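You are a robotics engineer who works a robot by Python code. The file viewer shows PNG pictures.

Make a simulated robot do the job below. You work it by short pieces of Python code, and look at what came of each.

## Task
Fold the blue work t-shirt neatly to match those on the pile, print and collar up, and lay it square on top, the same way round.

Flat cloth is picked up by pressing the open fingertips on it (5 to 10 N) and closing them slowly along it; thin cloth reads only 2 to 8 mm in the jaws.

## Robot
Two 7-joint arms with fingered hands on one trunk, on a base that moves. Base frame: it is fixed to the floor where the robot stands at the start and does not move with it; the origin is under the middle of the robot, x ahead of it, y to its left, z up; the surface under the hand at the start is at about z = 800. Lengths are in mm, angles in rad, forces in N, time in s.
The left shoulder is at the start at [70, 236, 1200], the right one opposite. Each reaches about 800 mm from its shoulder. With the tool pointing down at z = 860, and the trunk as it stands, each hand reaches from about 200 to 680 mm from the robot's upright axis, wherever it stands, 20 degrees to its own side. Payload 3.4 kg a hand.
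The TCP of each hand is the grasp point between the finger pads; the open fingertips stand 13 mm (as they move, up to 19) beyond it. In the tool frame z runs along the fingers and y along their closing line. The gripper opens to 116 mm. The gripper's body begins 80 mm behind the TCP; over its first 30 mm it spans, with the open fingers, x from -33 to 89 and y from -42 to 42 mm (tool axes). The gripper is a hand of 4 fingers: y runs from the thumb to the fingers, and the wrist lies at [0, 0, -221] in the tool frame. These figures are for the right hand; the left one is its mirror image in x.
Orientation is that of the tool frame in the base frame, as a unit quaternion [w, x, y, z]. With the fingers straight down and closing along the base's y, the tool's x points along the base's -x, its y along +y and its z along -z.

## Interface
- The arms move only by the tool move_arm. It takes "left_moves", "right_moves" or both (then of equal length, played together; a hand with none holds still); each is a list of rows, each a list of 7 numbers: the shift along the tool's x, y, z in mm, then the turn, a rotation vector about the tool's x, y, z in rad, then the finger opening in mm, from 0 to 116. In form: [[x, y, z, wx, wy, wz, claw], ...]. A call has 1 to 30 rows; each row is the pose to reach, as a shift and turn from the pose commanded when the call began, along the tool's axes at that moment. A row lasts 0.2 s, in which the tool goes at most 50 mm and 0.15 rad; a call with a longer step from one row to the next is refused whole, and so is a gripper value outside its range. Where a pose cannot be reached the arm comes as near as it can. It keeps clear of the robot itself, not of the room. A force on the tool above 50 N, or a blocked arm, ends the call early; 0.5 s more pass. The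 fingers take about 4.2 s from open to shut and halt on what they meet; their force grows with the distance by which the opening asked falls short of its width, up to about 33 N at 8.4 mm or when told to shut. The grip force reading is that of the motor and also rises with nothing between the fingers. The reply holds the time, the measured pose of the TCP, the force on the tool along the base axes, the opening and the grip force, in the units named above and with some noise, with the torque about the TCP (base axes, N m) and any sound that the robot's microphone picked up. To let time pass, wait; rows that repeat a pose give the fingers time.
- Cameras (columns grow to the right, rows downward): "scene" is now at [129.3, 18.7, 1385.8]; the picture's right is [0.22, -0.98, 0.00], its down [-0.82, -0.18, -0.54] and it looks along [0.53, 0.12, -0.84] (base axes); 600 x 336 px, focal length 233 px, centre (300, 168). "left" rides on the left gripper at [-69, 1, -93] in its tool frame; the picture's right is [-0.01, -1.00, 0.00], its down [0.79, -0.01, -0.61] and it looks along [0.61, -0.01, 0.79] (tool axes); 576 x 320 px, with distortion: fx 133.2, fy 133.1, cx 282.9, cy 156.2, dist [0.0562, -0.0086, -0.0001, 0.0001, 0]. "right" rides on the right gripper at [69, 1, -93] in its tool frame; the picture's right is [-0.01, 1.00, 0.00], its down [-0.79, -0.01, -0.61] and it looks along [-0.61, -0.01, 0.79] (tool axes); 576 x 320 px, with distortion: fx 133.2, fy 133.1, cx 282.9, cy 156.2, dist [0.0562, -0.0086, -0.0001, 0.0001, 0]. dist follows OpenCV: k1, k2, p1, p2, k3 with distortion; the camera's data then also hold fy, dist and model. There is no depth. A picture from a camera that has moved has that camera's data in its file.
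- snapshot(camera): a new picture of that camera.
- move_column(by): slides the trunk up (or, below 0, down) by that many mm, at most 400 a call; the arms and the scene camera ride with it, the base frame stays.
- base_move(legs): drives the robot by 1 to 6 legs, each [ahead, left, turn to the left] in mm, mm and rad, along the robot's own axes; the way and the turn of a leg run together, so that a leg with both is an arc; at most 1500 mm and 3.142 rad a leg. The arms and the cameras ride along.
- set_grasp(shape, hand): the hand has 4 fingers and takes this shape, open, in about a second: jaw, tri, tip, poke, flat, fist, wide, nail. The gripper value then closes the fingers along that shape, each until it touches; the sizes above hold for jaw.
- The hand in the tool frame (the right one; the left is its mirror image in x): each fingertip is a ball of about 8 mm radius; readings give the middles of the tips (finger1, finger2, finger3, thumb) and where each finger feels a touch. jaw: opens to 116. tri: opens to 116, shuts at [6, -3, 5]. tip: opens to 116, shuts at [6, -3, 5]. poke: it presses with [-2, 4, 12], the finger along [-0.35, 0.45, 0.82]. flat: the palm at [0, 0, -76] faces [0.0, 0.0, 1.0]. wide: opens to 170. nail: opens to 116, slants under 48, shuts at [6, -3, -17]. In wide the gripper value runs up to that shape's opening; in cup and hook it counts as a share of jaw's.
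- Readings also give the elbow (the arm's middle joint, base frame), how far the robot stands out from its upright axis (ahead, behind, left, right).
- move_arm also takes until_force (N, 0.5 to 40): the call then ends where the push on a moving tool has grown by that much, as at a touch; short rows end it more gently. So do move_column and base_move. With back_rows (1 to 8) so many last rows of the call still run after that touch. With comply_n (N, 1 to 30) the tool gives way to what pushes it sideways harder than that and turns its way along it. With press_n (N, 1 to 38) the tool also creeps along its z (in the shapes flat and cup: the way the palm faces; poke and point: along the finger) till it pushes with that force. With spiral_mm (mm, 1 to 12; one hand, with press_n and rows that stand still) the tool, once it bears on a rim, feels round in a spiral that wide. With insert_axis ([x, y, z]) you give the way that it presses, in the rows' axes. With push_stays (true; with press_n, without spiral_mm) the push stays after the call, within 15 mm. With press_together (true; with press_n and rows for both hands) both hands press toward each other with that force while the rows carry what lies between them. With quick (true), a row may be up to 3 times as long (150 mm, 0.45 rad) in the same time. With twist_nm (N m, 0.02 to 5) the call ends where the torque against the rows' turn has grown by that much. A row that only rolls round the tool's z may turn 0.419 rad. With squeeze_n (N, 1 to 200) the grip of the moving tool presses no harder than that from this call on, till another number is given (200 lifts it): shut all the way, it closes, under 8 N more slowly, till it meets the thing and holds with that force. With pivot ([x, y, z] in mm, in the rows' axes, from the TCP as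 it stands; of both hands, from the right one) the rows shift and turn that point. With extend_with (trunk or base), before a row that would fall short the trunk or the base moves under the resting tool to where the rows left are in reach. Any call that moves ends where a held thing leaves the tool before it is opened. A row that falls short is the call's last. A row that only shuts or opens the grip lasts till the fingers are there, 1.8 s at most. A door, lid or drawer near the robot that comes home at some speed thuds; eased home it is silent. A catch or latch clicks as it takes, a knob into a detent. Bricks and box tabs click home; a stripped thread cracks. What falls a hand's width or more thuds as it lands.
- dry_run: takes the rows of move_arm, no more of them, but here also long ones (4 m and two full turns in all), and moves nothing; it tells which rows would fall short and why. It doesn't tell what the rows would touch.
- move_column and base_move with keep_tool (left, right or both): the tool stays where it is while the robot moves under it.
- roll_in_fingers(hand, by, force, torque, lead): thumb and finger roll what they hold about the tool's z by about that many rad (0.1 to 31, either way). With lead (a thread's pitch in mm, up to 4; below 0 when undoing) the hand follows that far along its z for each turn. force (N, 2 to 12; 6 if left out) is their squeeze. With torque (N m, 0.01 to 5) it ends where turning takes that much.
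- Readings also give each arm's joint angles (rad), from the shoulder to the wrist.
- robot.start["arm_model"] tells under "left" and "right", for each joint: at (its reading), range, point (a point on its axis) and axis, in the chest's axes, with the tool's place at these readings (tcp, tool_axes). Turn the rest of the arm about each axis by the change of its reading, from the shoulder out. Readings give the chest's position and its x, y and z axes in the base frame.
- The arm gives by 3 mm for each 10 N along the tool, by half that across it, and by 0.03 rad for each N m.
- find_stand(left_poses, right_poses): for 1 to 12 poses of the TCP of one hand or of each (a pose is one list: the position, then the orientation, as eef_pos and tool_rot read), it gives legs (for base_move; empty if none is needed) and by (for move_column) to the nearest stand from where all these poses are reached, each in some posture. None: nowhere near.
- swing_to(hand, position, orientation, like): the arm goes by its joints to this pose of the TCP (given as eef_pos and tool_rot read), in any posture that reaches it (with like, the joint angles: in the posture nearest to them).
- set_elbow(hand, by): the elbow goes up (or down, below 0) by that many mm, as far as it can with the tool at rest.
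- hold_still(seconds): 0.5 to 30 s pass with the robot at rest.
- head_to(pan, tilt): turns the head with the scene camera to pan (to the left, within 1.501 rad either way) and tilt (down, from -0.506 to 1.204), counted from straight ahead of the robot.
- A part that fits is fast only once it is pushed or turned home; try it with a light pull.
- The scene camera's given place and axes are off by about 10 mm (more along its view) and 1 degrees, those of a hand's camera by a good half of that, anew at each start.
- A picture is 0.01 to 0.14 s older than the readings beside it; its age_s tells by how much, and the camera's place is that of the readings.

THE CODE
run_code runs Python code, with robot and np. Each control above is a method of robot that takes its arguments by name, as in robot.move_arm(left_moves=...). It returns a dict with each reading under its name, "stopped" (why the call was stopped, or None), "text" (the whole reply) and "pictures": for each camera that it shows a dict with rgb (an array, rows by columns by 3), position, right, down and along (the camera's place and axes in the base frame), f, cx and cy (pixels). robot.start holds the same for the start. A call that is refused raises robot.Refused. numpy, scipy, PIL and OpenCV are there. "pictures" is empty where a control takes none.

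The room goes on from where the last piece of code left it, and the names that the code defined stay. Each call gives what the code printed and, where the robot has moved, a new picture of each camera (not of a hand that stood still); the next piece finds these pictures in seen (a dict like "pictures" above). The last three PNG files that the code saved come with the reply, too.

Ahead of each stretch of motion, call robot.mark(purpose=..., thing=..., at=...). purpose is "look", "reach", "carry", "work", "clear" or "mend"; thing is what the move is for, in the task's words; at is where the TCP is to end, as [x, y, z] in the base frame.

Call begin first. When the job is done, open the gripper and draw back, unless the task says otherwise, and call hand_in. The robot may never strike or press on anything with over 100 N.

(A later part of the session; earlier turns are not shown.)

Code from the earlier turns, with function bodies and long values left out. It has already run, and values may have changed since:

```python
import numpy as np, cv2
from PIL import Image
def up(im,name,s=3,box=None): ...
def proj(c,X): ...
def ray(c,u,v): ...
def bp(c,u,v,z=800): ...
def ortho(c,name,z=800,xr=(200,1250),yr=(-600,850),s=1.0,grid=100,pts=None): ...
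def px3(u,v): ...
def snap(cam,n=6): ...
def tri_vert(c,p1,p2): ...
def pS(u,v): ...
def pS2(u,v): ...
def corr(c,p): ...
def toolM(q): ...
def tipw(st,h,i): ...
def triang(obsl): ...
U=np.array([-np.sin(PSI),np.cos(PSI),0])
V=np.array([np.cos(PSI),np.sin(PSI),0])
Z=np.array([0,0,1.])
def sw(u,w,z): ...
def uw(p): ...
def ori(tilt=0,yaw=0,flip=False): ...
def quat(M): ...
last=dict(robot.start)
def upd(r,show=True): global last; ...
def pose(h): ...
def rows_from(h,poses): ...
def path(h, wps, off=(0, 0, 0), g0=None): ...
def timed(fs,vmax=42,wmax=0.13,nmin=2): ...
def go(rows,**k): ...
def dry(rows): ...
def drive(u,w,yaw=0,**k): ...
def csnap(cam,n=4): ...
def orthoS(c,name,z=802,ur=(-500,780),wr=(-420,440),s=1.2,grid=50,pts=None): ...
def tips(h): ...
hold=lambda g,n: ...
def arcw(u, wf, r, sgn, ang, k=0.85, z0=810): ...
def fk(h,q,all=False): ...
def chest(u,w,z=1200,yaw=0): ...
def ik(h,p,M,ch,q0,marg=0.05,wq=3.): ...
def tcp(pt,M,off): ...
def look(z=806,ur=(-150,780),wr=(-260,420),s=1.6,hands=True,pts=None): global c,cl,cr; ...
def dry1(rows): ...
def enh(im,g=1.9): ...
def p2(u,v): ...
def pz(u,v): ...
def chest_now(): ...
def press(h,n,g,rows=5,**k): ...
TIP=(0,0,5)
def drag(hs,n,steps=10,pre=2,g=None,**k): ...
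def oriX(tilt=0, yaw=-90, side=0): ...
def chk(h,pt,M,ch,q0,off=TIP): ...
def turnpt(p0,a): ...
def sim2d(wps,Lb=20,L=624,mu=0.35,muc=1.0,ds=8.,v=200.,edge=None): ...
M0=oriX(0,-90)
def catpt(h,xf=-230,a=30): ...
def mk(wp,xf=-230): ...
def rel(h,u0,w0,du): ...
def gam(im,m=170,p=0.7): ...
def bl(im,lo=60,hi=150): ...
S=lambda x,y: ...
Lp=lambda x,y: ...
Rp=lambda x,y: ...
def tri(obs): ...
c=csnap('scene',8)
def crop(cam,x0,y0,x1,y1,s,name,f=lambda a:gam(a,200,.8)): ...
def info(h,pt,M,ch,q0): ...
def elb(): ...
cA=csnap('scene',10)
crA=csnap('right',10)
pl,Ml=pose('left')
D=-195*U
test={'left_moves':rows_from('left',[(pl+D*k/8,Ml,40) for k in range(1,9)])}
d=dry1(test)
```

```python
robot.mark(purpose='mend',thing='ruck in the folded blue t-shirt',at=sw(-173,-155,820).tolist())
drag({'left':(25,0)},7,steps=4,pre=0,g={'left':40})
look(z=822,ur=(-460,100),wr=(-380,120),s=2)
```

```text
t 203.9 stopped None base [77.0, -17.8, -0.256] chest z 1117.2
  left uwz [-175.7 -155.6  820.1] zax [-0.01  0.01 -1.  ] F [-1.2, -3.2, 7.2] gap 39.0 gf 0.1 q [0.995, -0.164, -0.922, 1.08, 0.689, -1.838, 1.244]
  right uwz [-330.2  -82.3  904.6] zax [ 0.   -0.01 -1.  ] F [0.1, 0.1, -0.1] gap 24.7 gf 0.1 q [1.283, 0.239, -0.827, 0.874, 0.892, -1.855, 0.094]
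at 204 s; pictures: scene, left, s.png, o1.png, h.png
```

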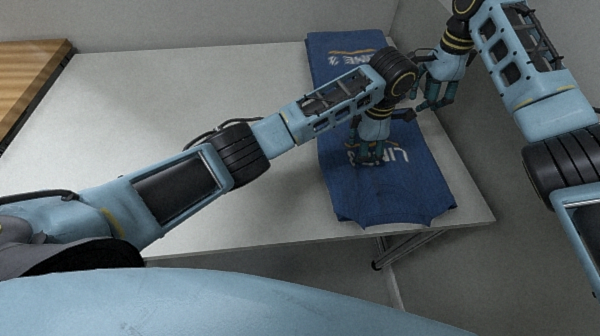

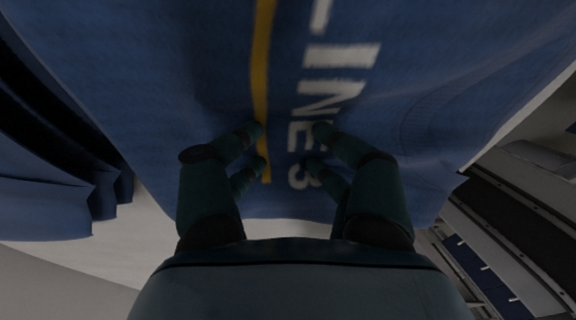

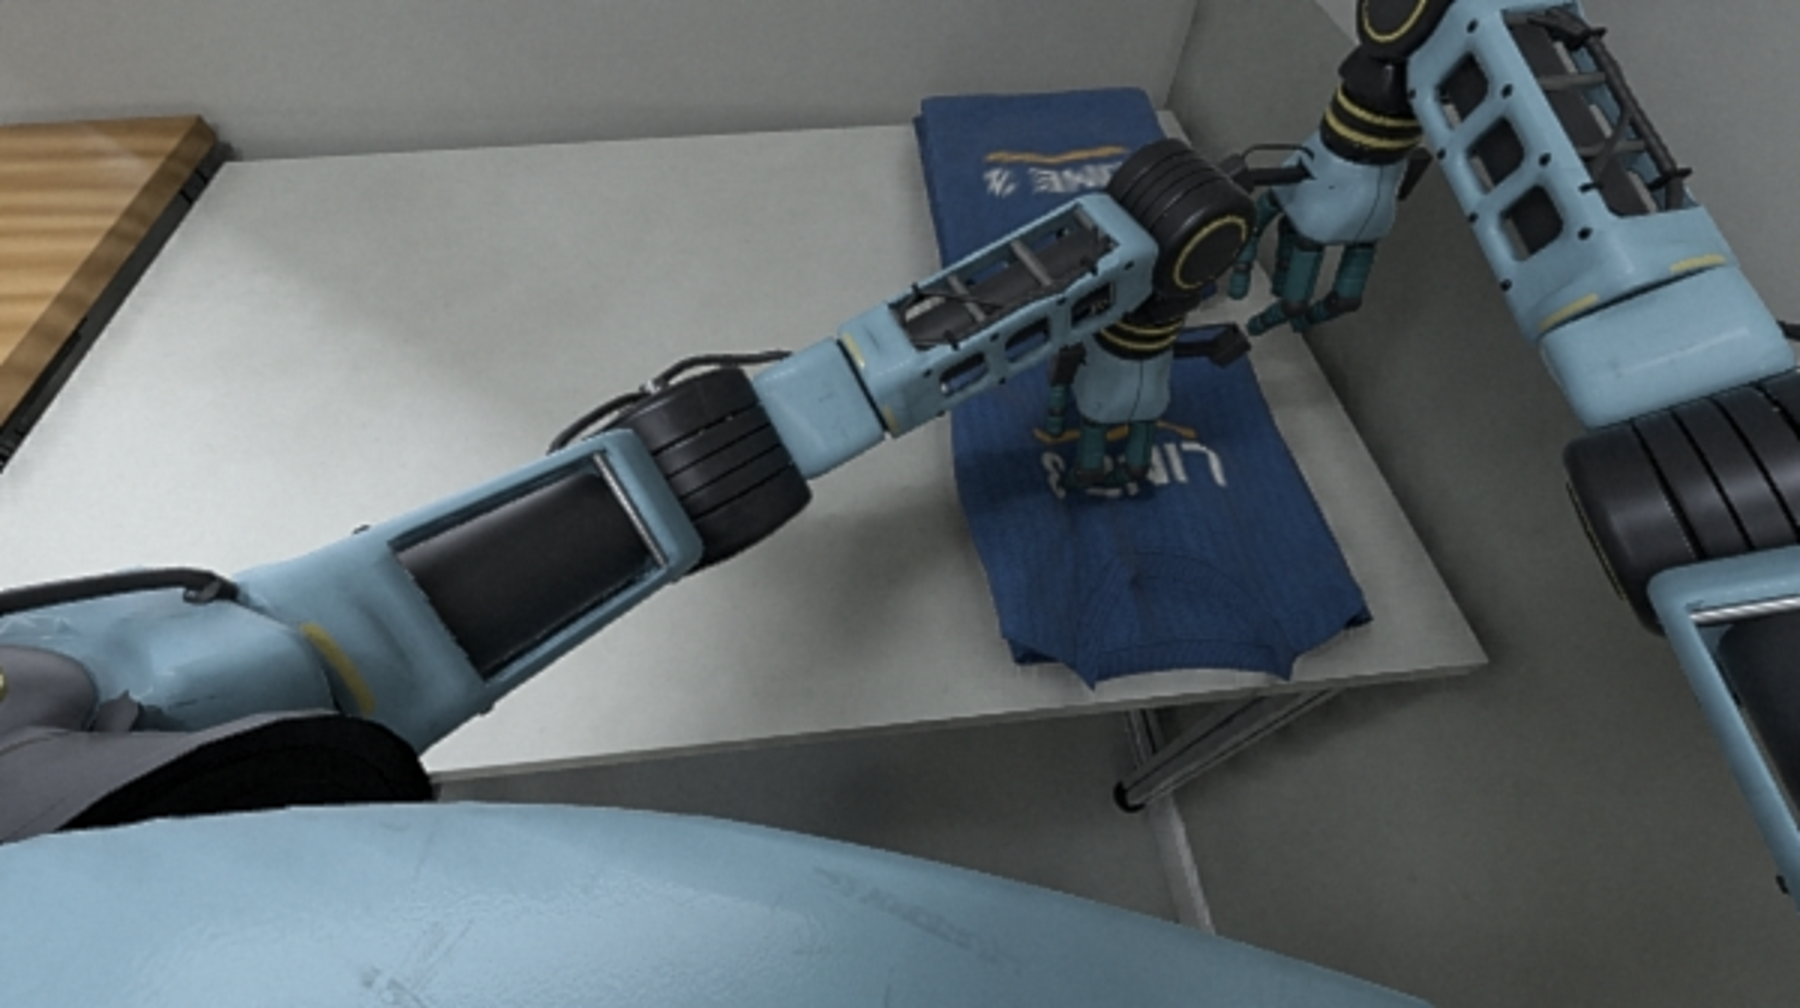

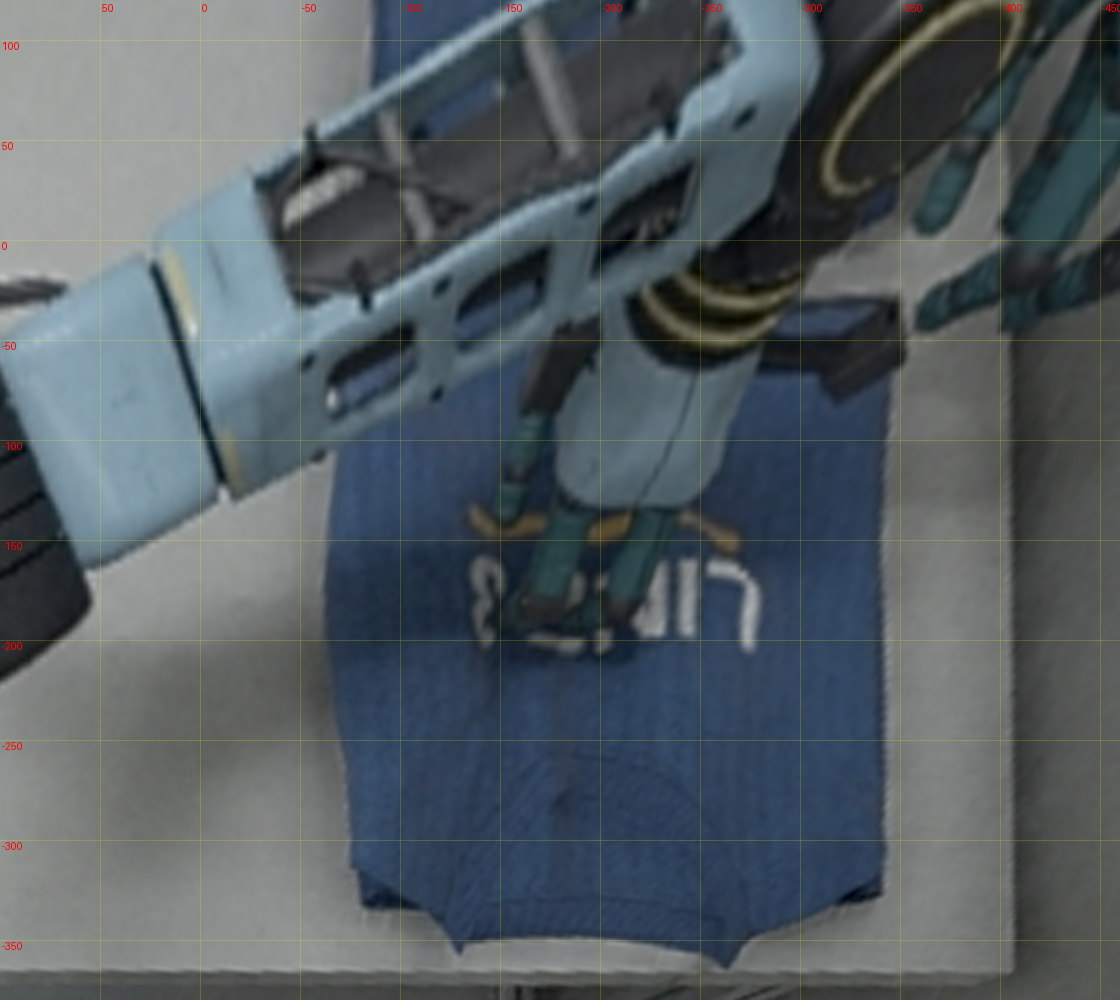

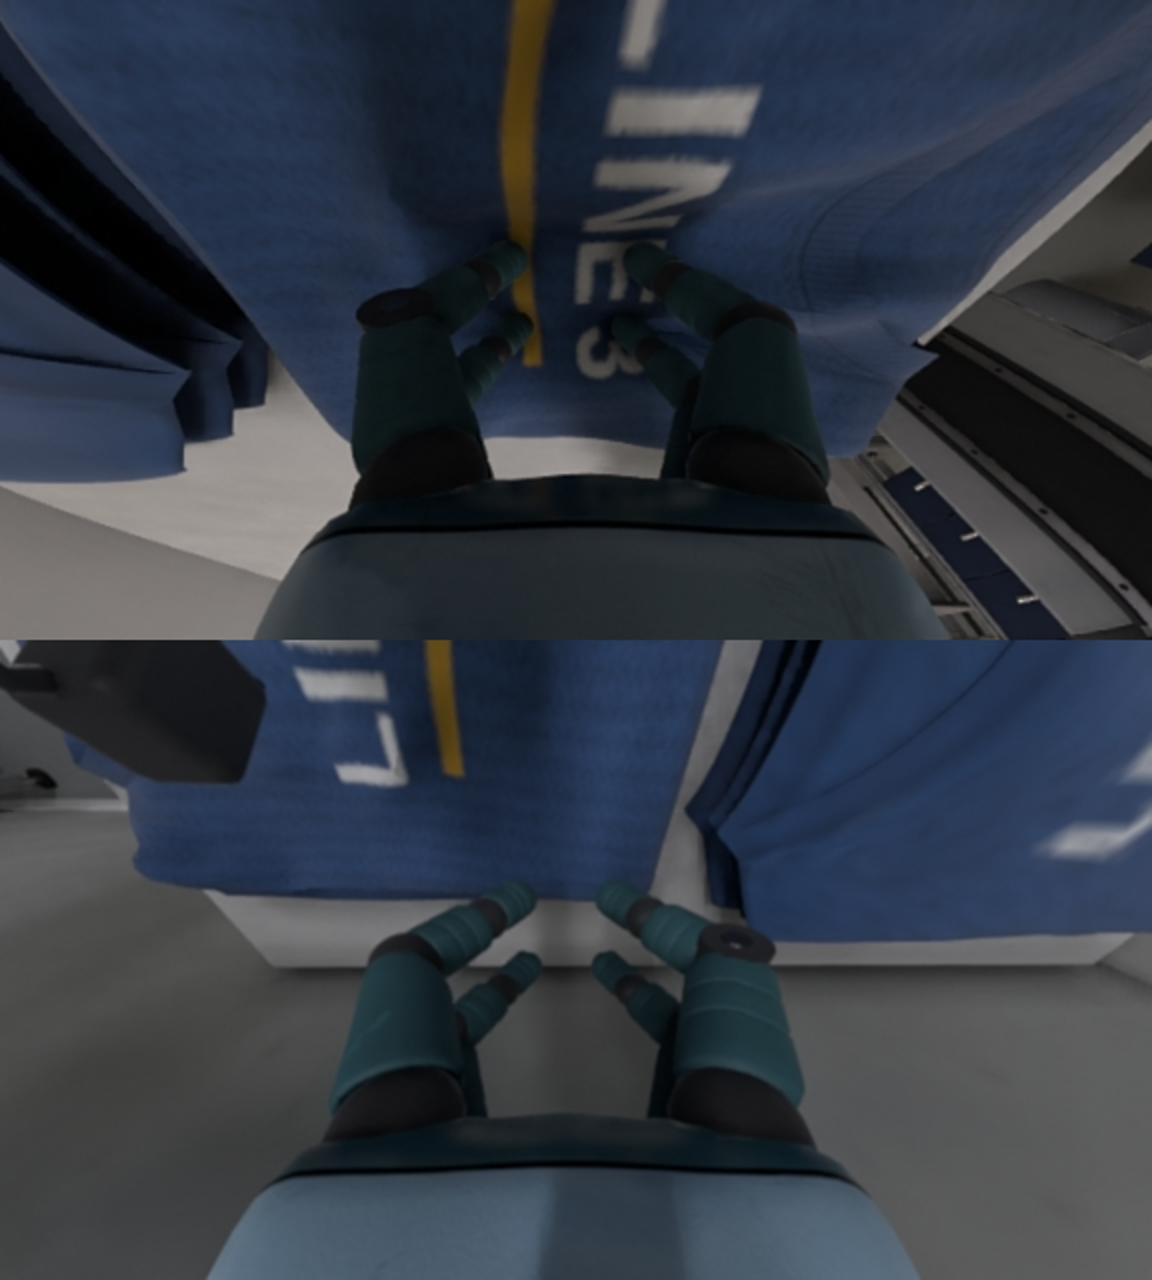

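```python
robot.mark(purpose='reach',thing='fold end of the folded blue t-shirt',at=sw(-102,-78,826).tolist())
pl,Ml=pose('left');pr,Mr=pose('right')
fl=path('left',[(pl+36*Z+4*U,Ml,40),(sw(-135,-120,884),M0,58),(sw(-102,-78,872),M0,78)],g0=40)
fr=path('right',[(pr,Mr,25),(sw(-322,-83,895),M0,45),(sw(-308,-85,872),M0,78)],g0=25)
rows=timed({'left':fl,'right':fr},vmax=28); d=dry1(rows); print(len(rows['left_moves']),d); assert 'every row' in d
go(rows); elb()
c=csnap('scene',6); up(c['rgb'],'s.png',3)
cl=csnap('left',8);cr=csnap('right',8)
orthoS(cl,'o2.png',z=820,ur=(-200,-30),wr=(-180,20),s=4,grid=20)
orthoS(cr,'o3.png',z=820,ur=(-380,-210),wr=(-180,20),s=4,grid=20)
Image.fromarray(gam(np.hstack([np.array(Image.open('o2.png')),np.array(Image.open('o3.png'))]),200,.9)).save('o2.png')
Image.open('s.png').save('s.png');Image.fromarray(gam(np.vstack([cl['rgb'],cr['rgb']]),200,.8)).resize((1152,1280),Image.BICUBIC).save('h.png');Image.open('o2.png').save('o2.png')
```

```text
8 every row is in reach
t 206.2 stopped None base [77.0, -17.7, -0.256] chest z 1114.8
  left uwz [-99.9 -77.8 869. ] zax [ 0. -0. -1.] F [-1.0, -0.5, 0.2] gap 78.5 gf 0.0 q [1.178, 0.12, -0.997, 1.164, 0.983, -1.845, 1.166]
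  right uwz [-307.5  -84.7  871.7] zax [ 0.  0. -1.] F [0.4, -0.1, 0.6] gap 78.0 gf 0.0 q [1.203, 0.234, -0.833, 0.948, 0.881, -1.826, 0.161]
elbows [ 165. -220. 1024.] [-332. -386. 1036.] stands out [680.0, 260.0, 320.0, 360.0]
at 206 s; pictures: scene, right, left, s.png, h.png, o2.png
```

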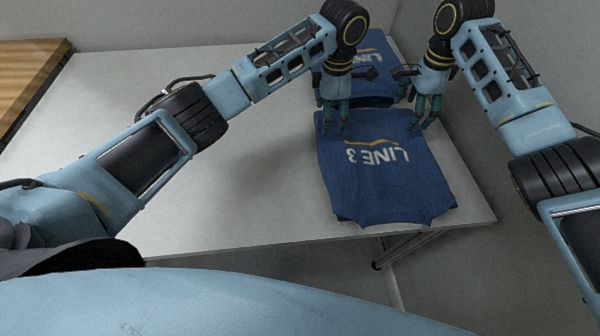

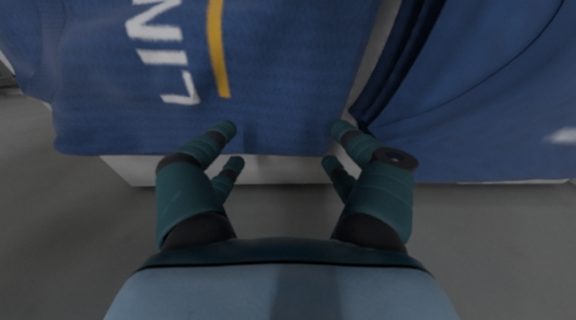

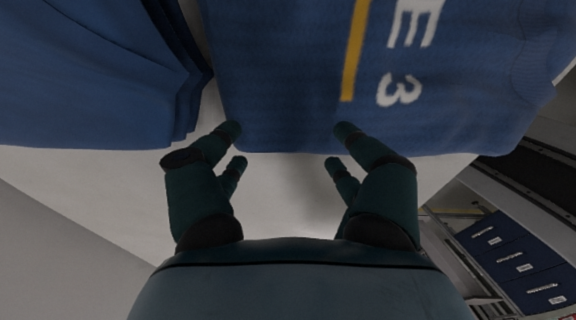

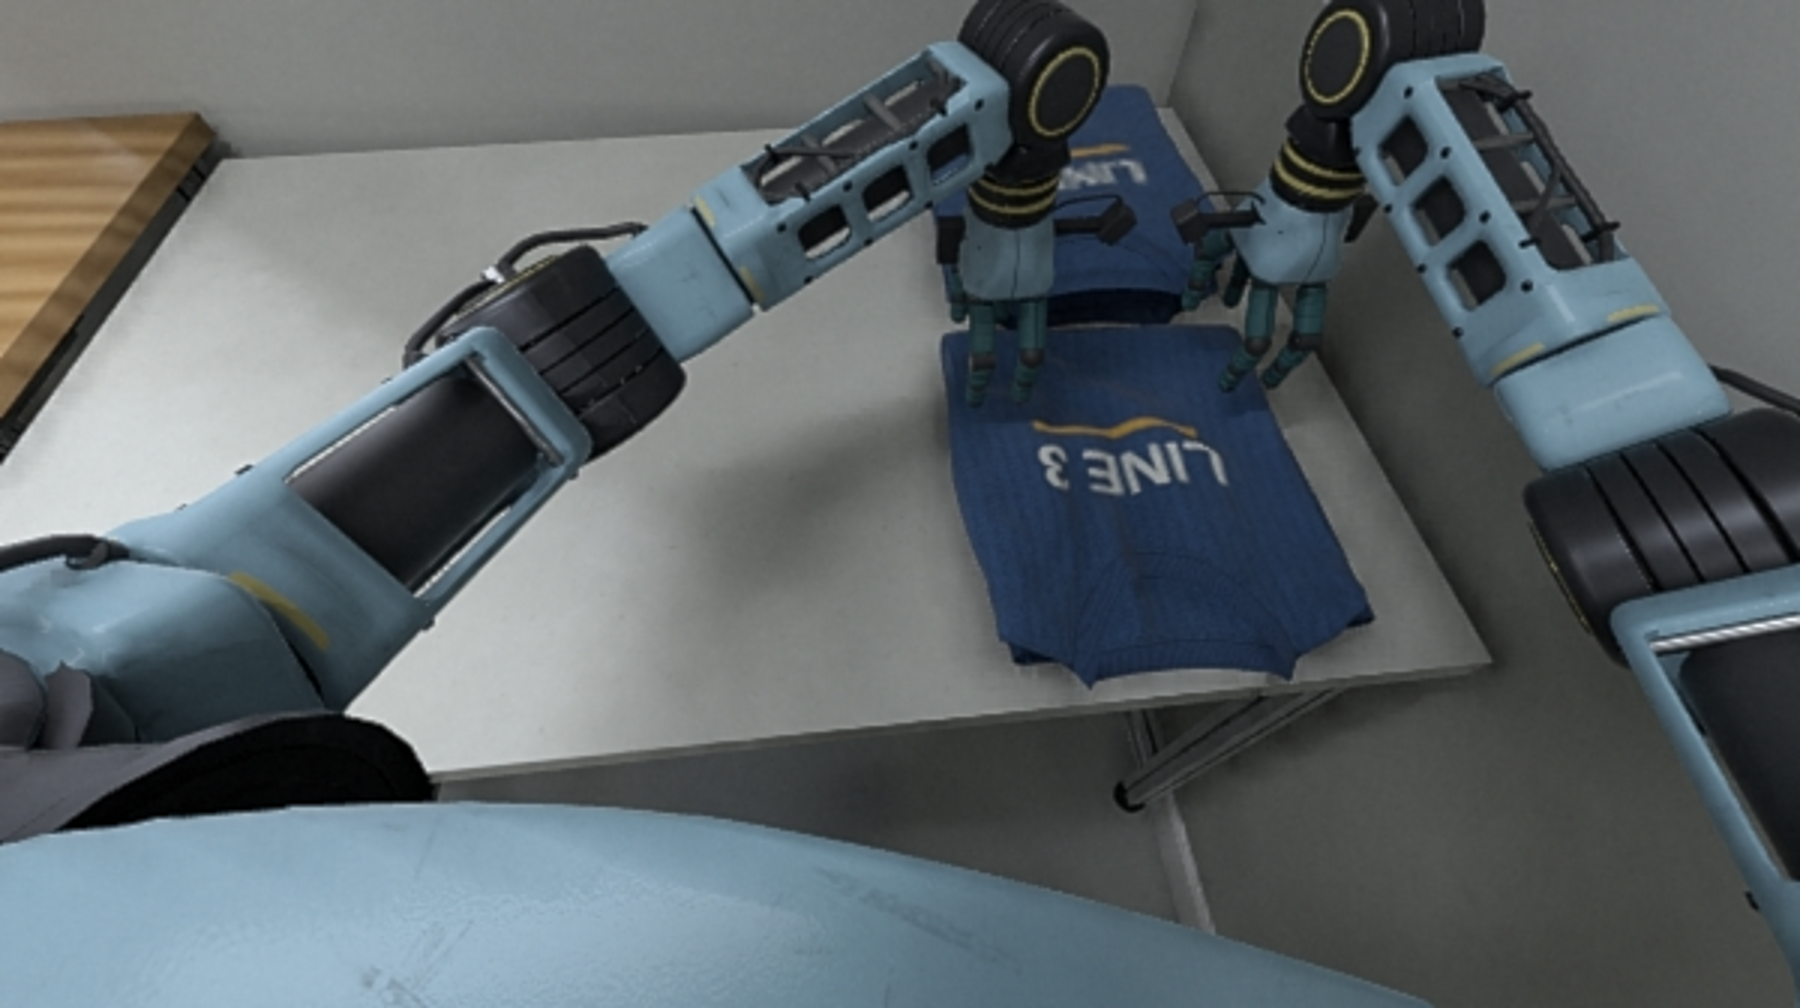

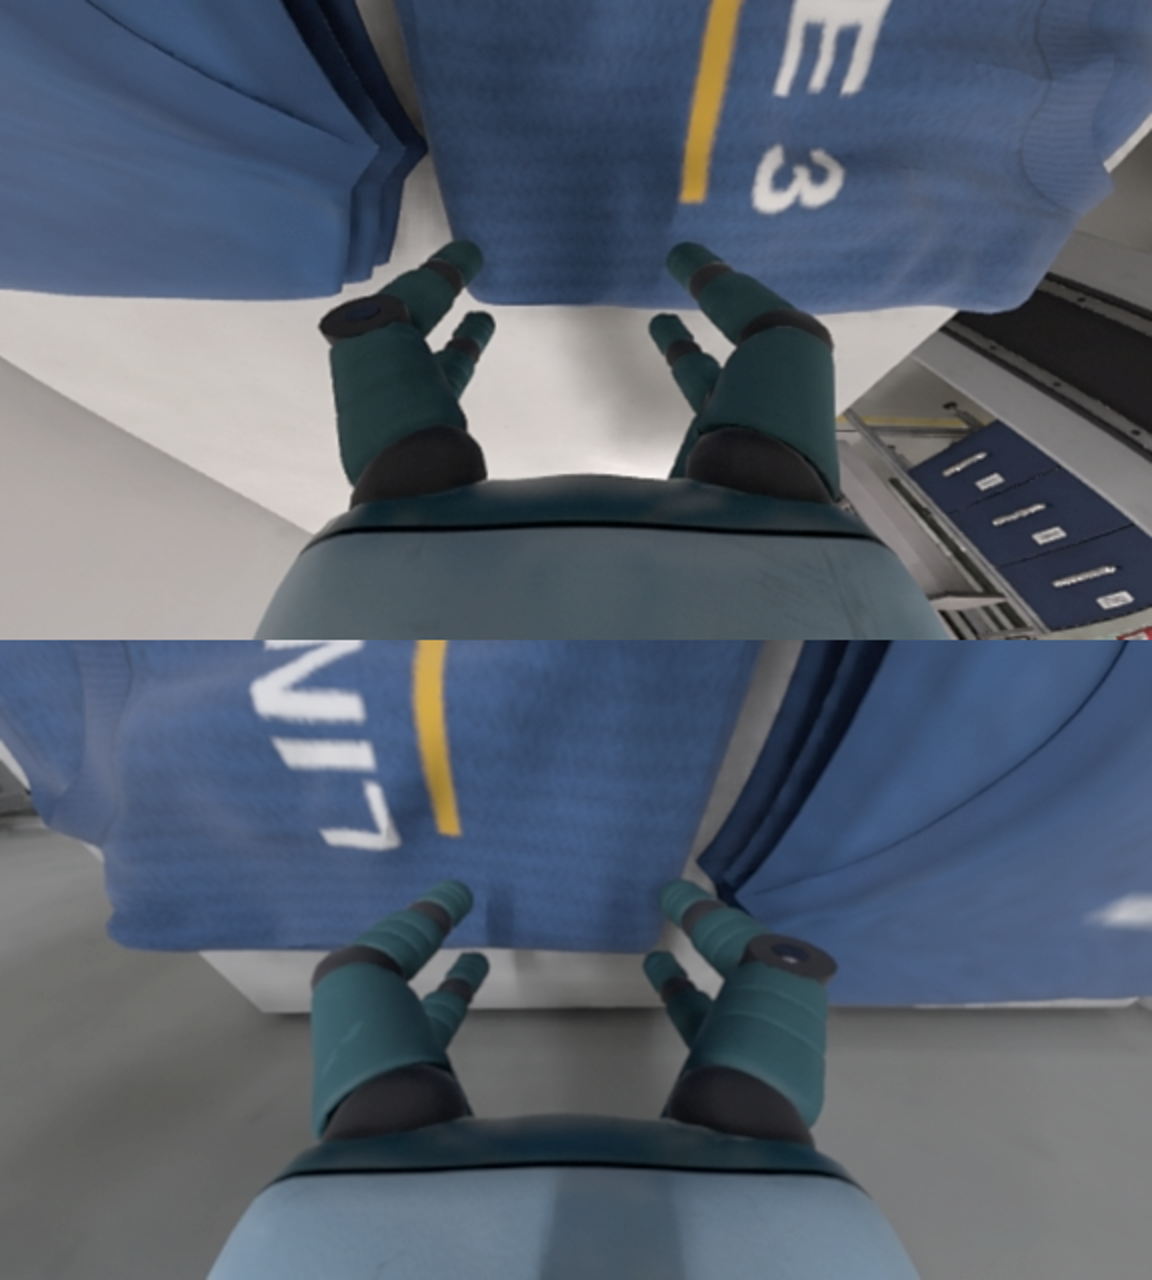

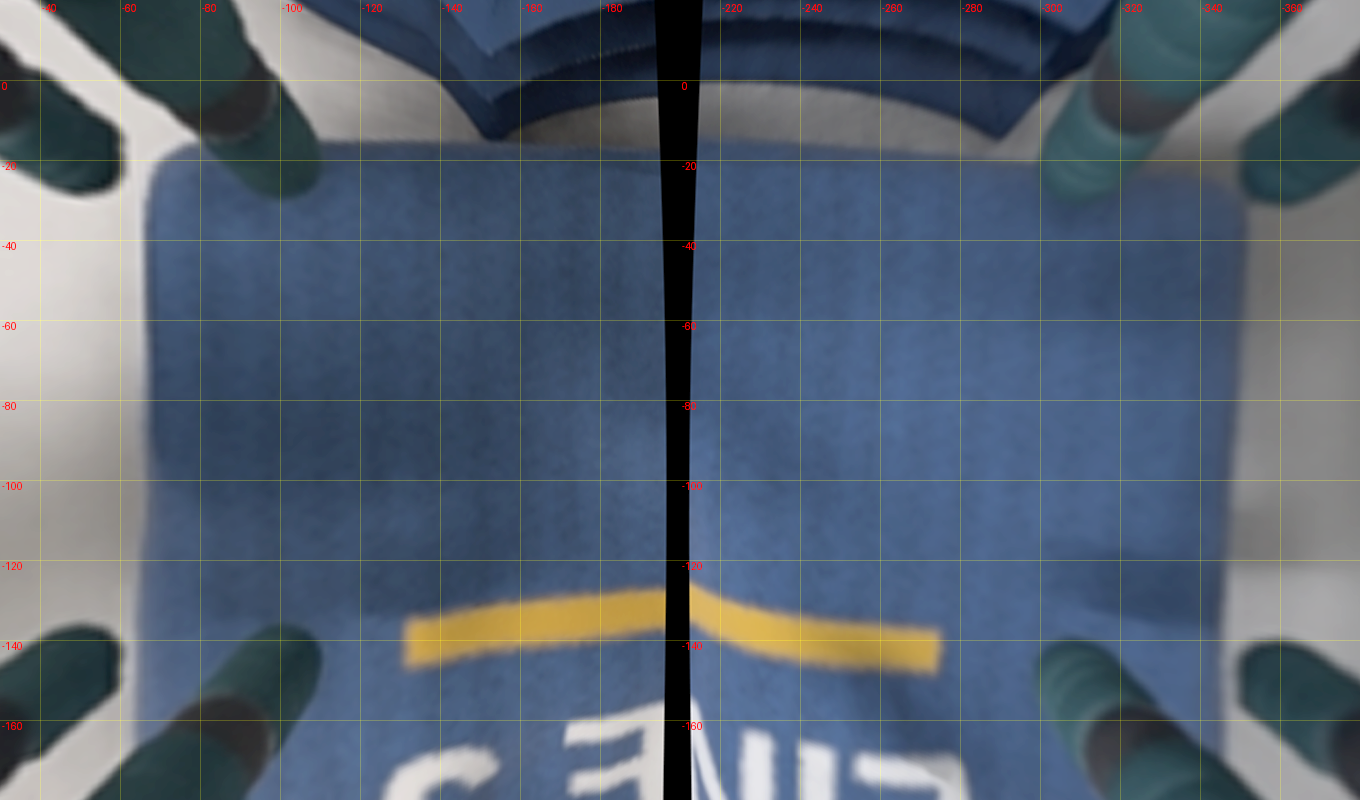

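```python
robot.mark(purpose='reach',thing='fold end of the folded blue t-shirt',at=sw(-105,-76,822).tolist())
fl=path('left',[(sw(-105,-76,828),M0,78)],g0=78)
fr=path('right',[(sw(-311,-82,828),M0,78)],g0=78)
rows=timed({'left':fl,'right':fr},vmax=20); d=dry1(rows); assert 'every row' in d, d
go(rows); elb()
robot.mark(purpose='work',thing='fold end of the folded blue t-shirt',at=sw(-105,-105,821).tolist())
gs=[78]*5+[73,68,63,58,53,48,43,38,33,28,22,15,7,0,0]
rows={}
for h in('left','right'):
    p,M=pose(h); rows[h+'_moves']=rows_from(h,[(p-V*(78-max(g,20))/2,M,g) for g in gs])
d=dry1(rows); assert 'every row' in d, d
go(rows,press_n=9); elb()
print([uw(t).round() for t in tips('left')],[uw(t).round() for t in tips('right')])
c=csnap('scene',6); up(c['rgb'][40:260,260:500],'s.png',6)
cl=csnap('left',8);cr=csnap('right',8)
Image.fromarray(gam(np.vstack([cl['rgb'],cr['rgb']]),200,.8)).resize((1440,1600),Image.BICUBIC).save('h.png')
```

```text
t 207.5 stopped None base [77.0, -17.7, -0.256] chest z 1114.9
  left uwz [-104.8  -75.9  828.4] zax [ 0.  0. -1.] F [-0.9, 0.2, 2.0] gap 78.8 gf 0.0 q [1.127, 0.098, -1.028, 1.098, 0.941, -1.758, 1.136]
  right uwz [-310.7  -82.7  828.4] zax [-0.01 -0.   -1.  ] F [0.1, -0.1, 0.8] gap 78.0 gf 0.0 q [1.155, 0.213, -0.853, 0.871, 0.852, -1.731, 0.119]
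elbows [ 160. -226. 1011.] [-324. -388. 1023.] stands out [690.0, 260.0, 310.0, 350.0]
t 211.8 stopped None base [77.0, -17.7, -0.256] chest z 1114.9
  left uwz [-104.7 -104.5  821.8] zax [ 0.01 -0.01 -1.  ] F [2.0, -0.4, 9.3] gap 21.3 gf 32.6 q [1.063, 0.131, -1.031, 1.246, 0.927, -1.784, 1.223]
  right uwz [-310.3 -110.8  819.4] zax [ 0. -0. -1.] F [2.7, 0.5, 8.5] gap 23.9 gf 32.4 q [1.047, 0.318, -0.833, 1.107, 0.862, -1.775, 0.194]
elbows [ 172. -230.  994.] [-347. -413.  998.] stands out [650.0, 260.0, 320.0, 380.0]
[array([-124.,  -94.,  821.]), array([-85., -94., 820.]), array([ -86., -114.,  821.]), array([-124., -116.,  821.])] [array([-291.,  -99.,  818.]), array([-330.,  -98.,  818.]), array([-329., -124.,  817.]), array([-291., -125.,  817.])]
at 212 s; pictures: scene, right, left, s.png, h.png
```

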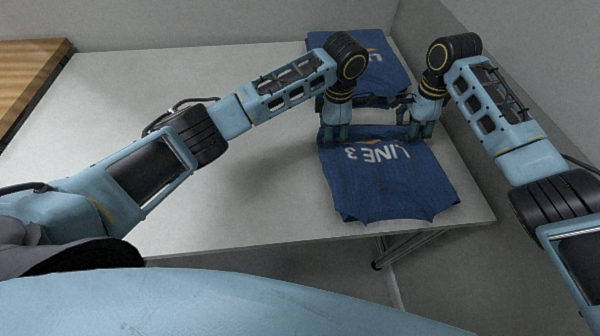

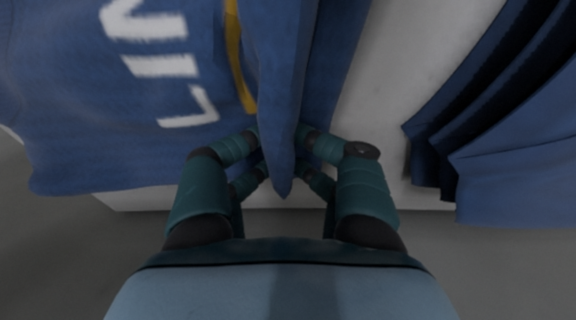

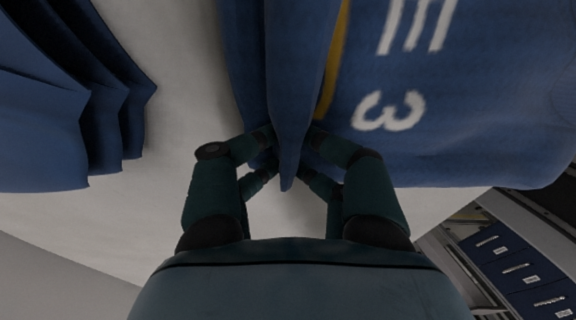

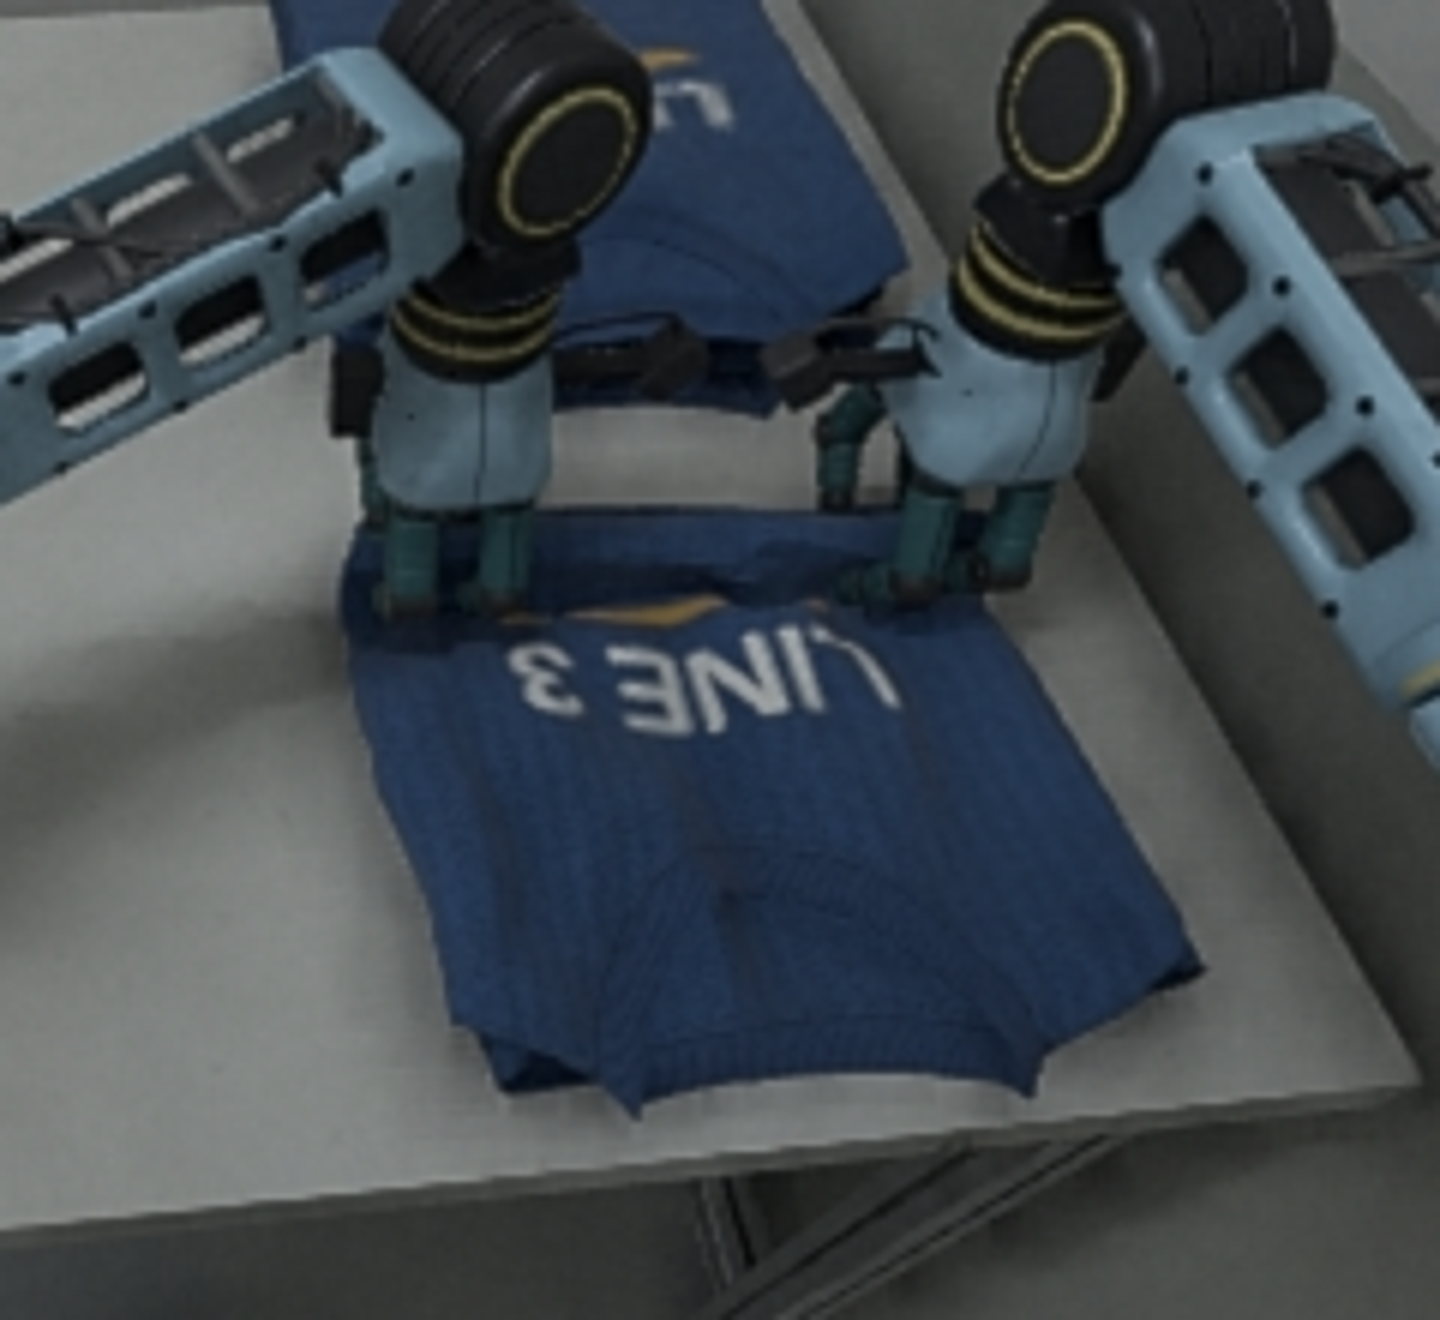

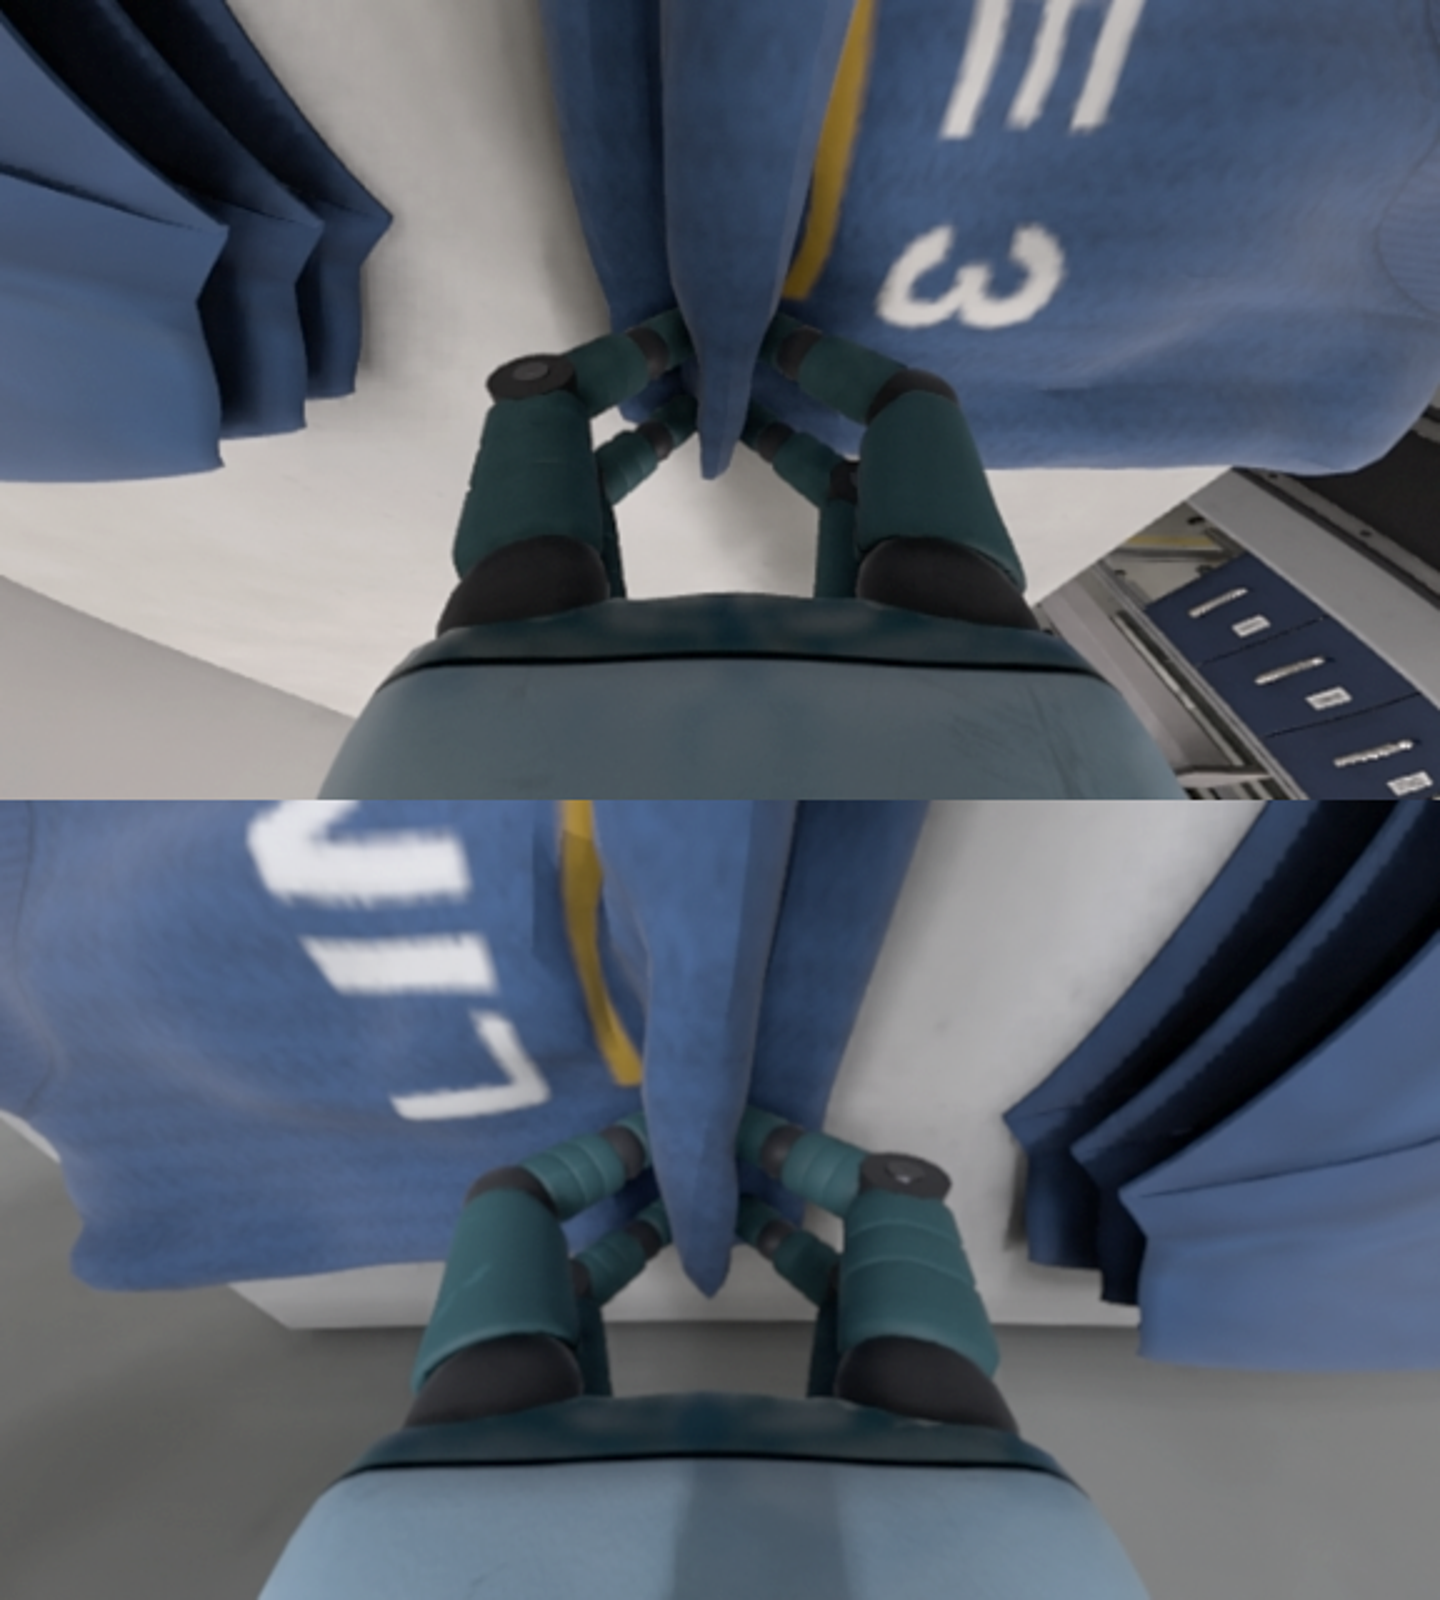

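```python
robot.mark(purpose='carry',thing='folded blue t-shirt',at=sw(-127,260,862).tolist())
WP=[(8,852,4,0.12),(45,892,12,0.6),(97,907,20,1)]
fl=path('left',[(sw(-104.7-22.5*k,-104.5+dw,z),oriX(t,-90),0) for dw,z,t,k in WP],off=TIP,g0=0)
fr=path('right',[(sw(-310.6-22.5*k,-110.8+dw,z-1),oriX(t,-90),0) for dw,z,t,k in WP],off=TIP,g0=0)
q=np.array(last['right_joint angles'])
for s in np.linspace(0,3,7):
    p,M,g=fr(s); q,t=info('right',p+M@np.array(TIP),M,chest_now(),q); print(uw(p).round(),t)
rows=timed({'left':fl,'right':fr},vmax=20); d=dry1(rows); print(len(rows['left_moves']),d)
```

```text
[-310. -111.  819.] e0 d524 q[ 1.1  0.3 -0.8  1.1  0.9 -1.8  0.2] elbow[-346. -411.  999.] worst u -378
[-311. -109.  837.] e0 d517 q[ 1.1  0.3 -0.8  1.1  0.9 -1.8  0.2] elbow[-351. -413. 1002.] worst u -386
[-313. -103.  856.] e0 d513 q[ 1.1  0.3 -0.8  1.2  0.9 -1.8  0.2] elbow[-355. -413. 1007.] worst u -390
[-318.  -89.  878.] e0 d512 q[ 1.1  0.3 -0.8  1.2  0.9 -1.8  0.2] elbow[-357. -411. 1015.] worst u -393
[-324.  -67.  896.] e0 d520 q[ 1.2  0.3 -0.8  1.1  0.9 -1.7  0.2] elbow[-354. -404. 1026.] worst u -388
[-329.  -43.  906.] e0 d529 q[ 1.2  0.3 -0.8  1.   0.8 -1.6  0.1] elbow[-349. -397. 1035.] worst u -381
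[-333.  -16.  911.] e0 d543 q[ 1.2  0.3 -0.8  0.9  0.8 -1.5  0.1] elbow[-339. -387. 1045.] worst u -367
10 every row is in reach
at 212 s; pictures: scene
```

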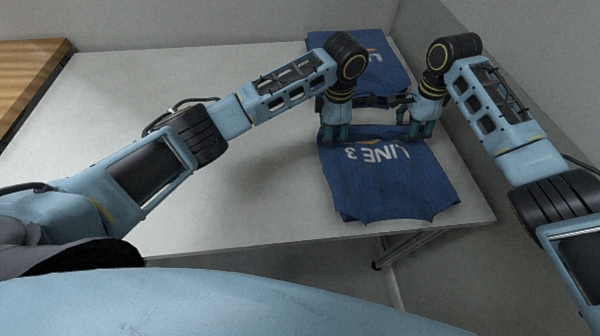

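```python
WP=[(10,850,2,0.1),(47,890,8,0.55),(97,907,19,1)]
fl=path('left',[(sw(-104.7-22.5*k,-104.5+dw,z),oriX(t,-90),0) for dw,z,t,k in WP],off=TIP,g0=0)
fr=path('right',[(sw(-310.6-22.5*k,-110.8+dw,z-1),oriX(t,-90),0) for dw,z,t,k in WP],off=TIP,g0=0)
rows=timed({'left':fl,'right':fr},vmax=20); d=dry1(rows); assert 'every row' in d, d
go(rows); elb()
c=csnap('scene',6); up(c['rgb'][20:260,260:500],'s.png',5)
orthoS(c,'o1.png',z=818,ur=(-460,50),wr=(-380,120),s=2)
cl=csnap('left',8);cr=csnap('right',8)
Image.fromarray(gam(np.vstack([cl['rgb'],cr['rgb']]),200,.8)).resize((1152,1280),Image.BICUBIC).save('h.png')
```

```text
t 214.2 stopped None base [77.0, -17.7, -0.256] chest z 1114.8
  left uwz [-127.6   -8.4  907. ] zax [ 0.32  0.03 -0.95] F [-1.0, -0.7, -0.7] gap 19.0 gf 32.7 q [1.302, 0.028, -1.063, 1.018, 0.759, -1.696, 1.119]
  right uwz [-334.7  -15.6  906.5] zax [ 0.32  0.02 -0.95] F [0.0, 0.3, 0.0] gap 21.3 gf 33.2 q [1.234, 0.246, -0.759, 0.913, 0.806, -1.552, 0.079]
elbows [ 138. -220. 1056.] [-337. -386. 1045.] stands out [730.0, 260.0, 300.0, 360.0]
at 214 s; pictures: scene, right, left, s.png, o1.png, h.png
```

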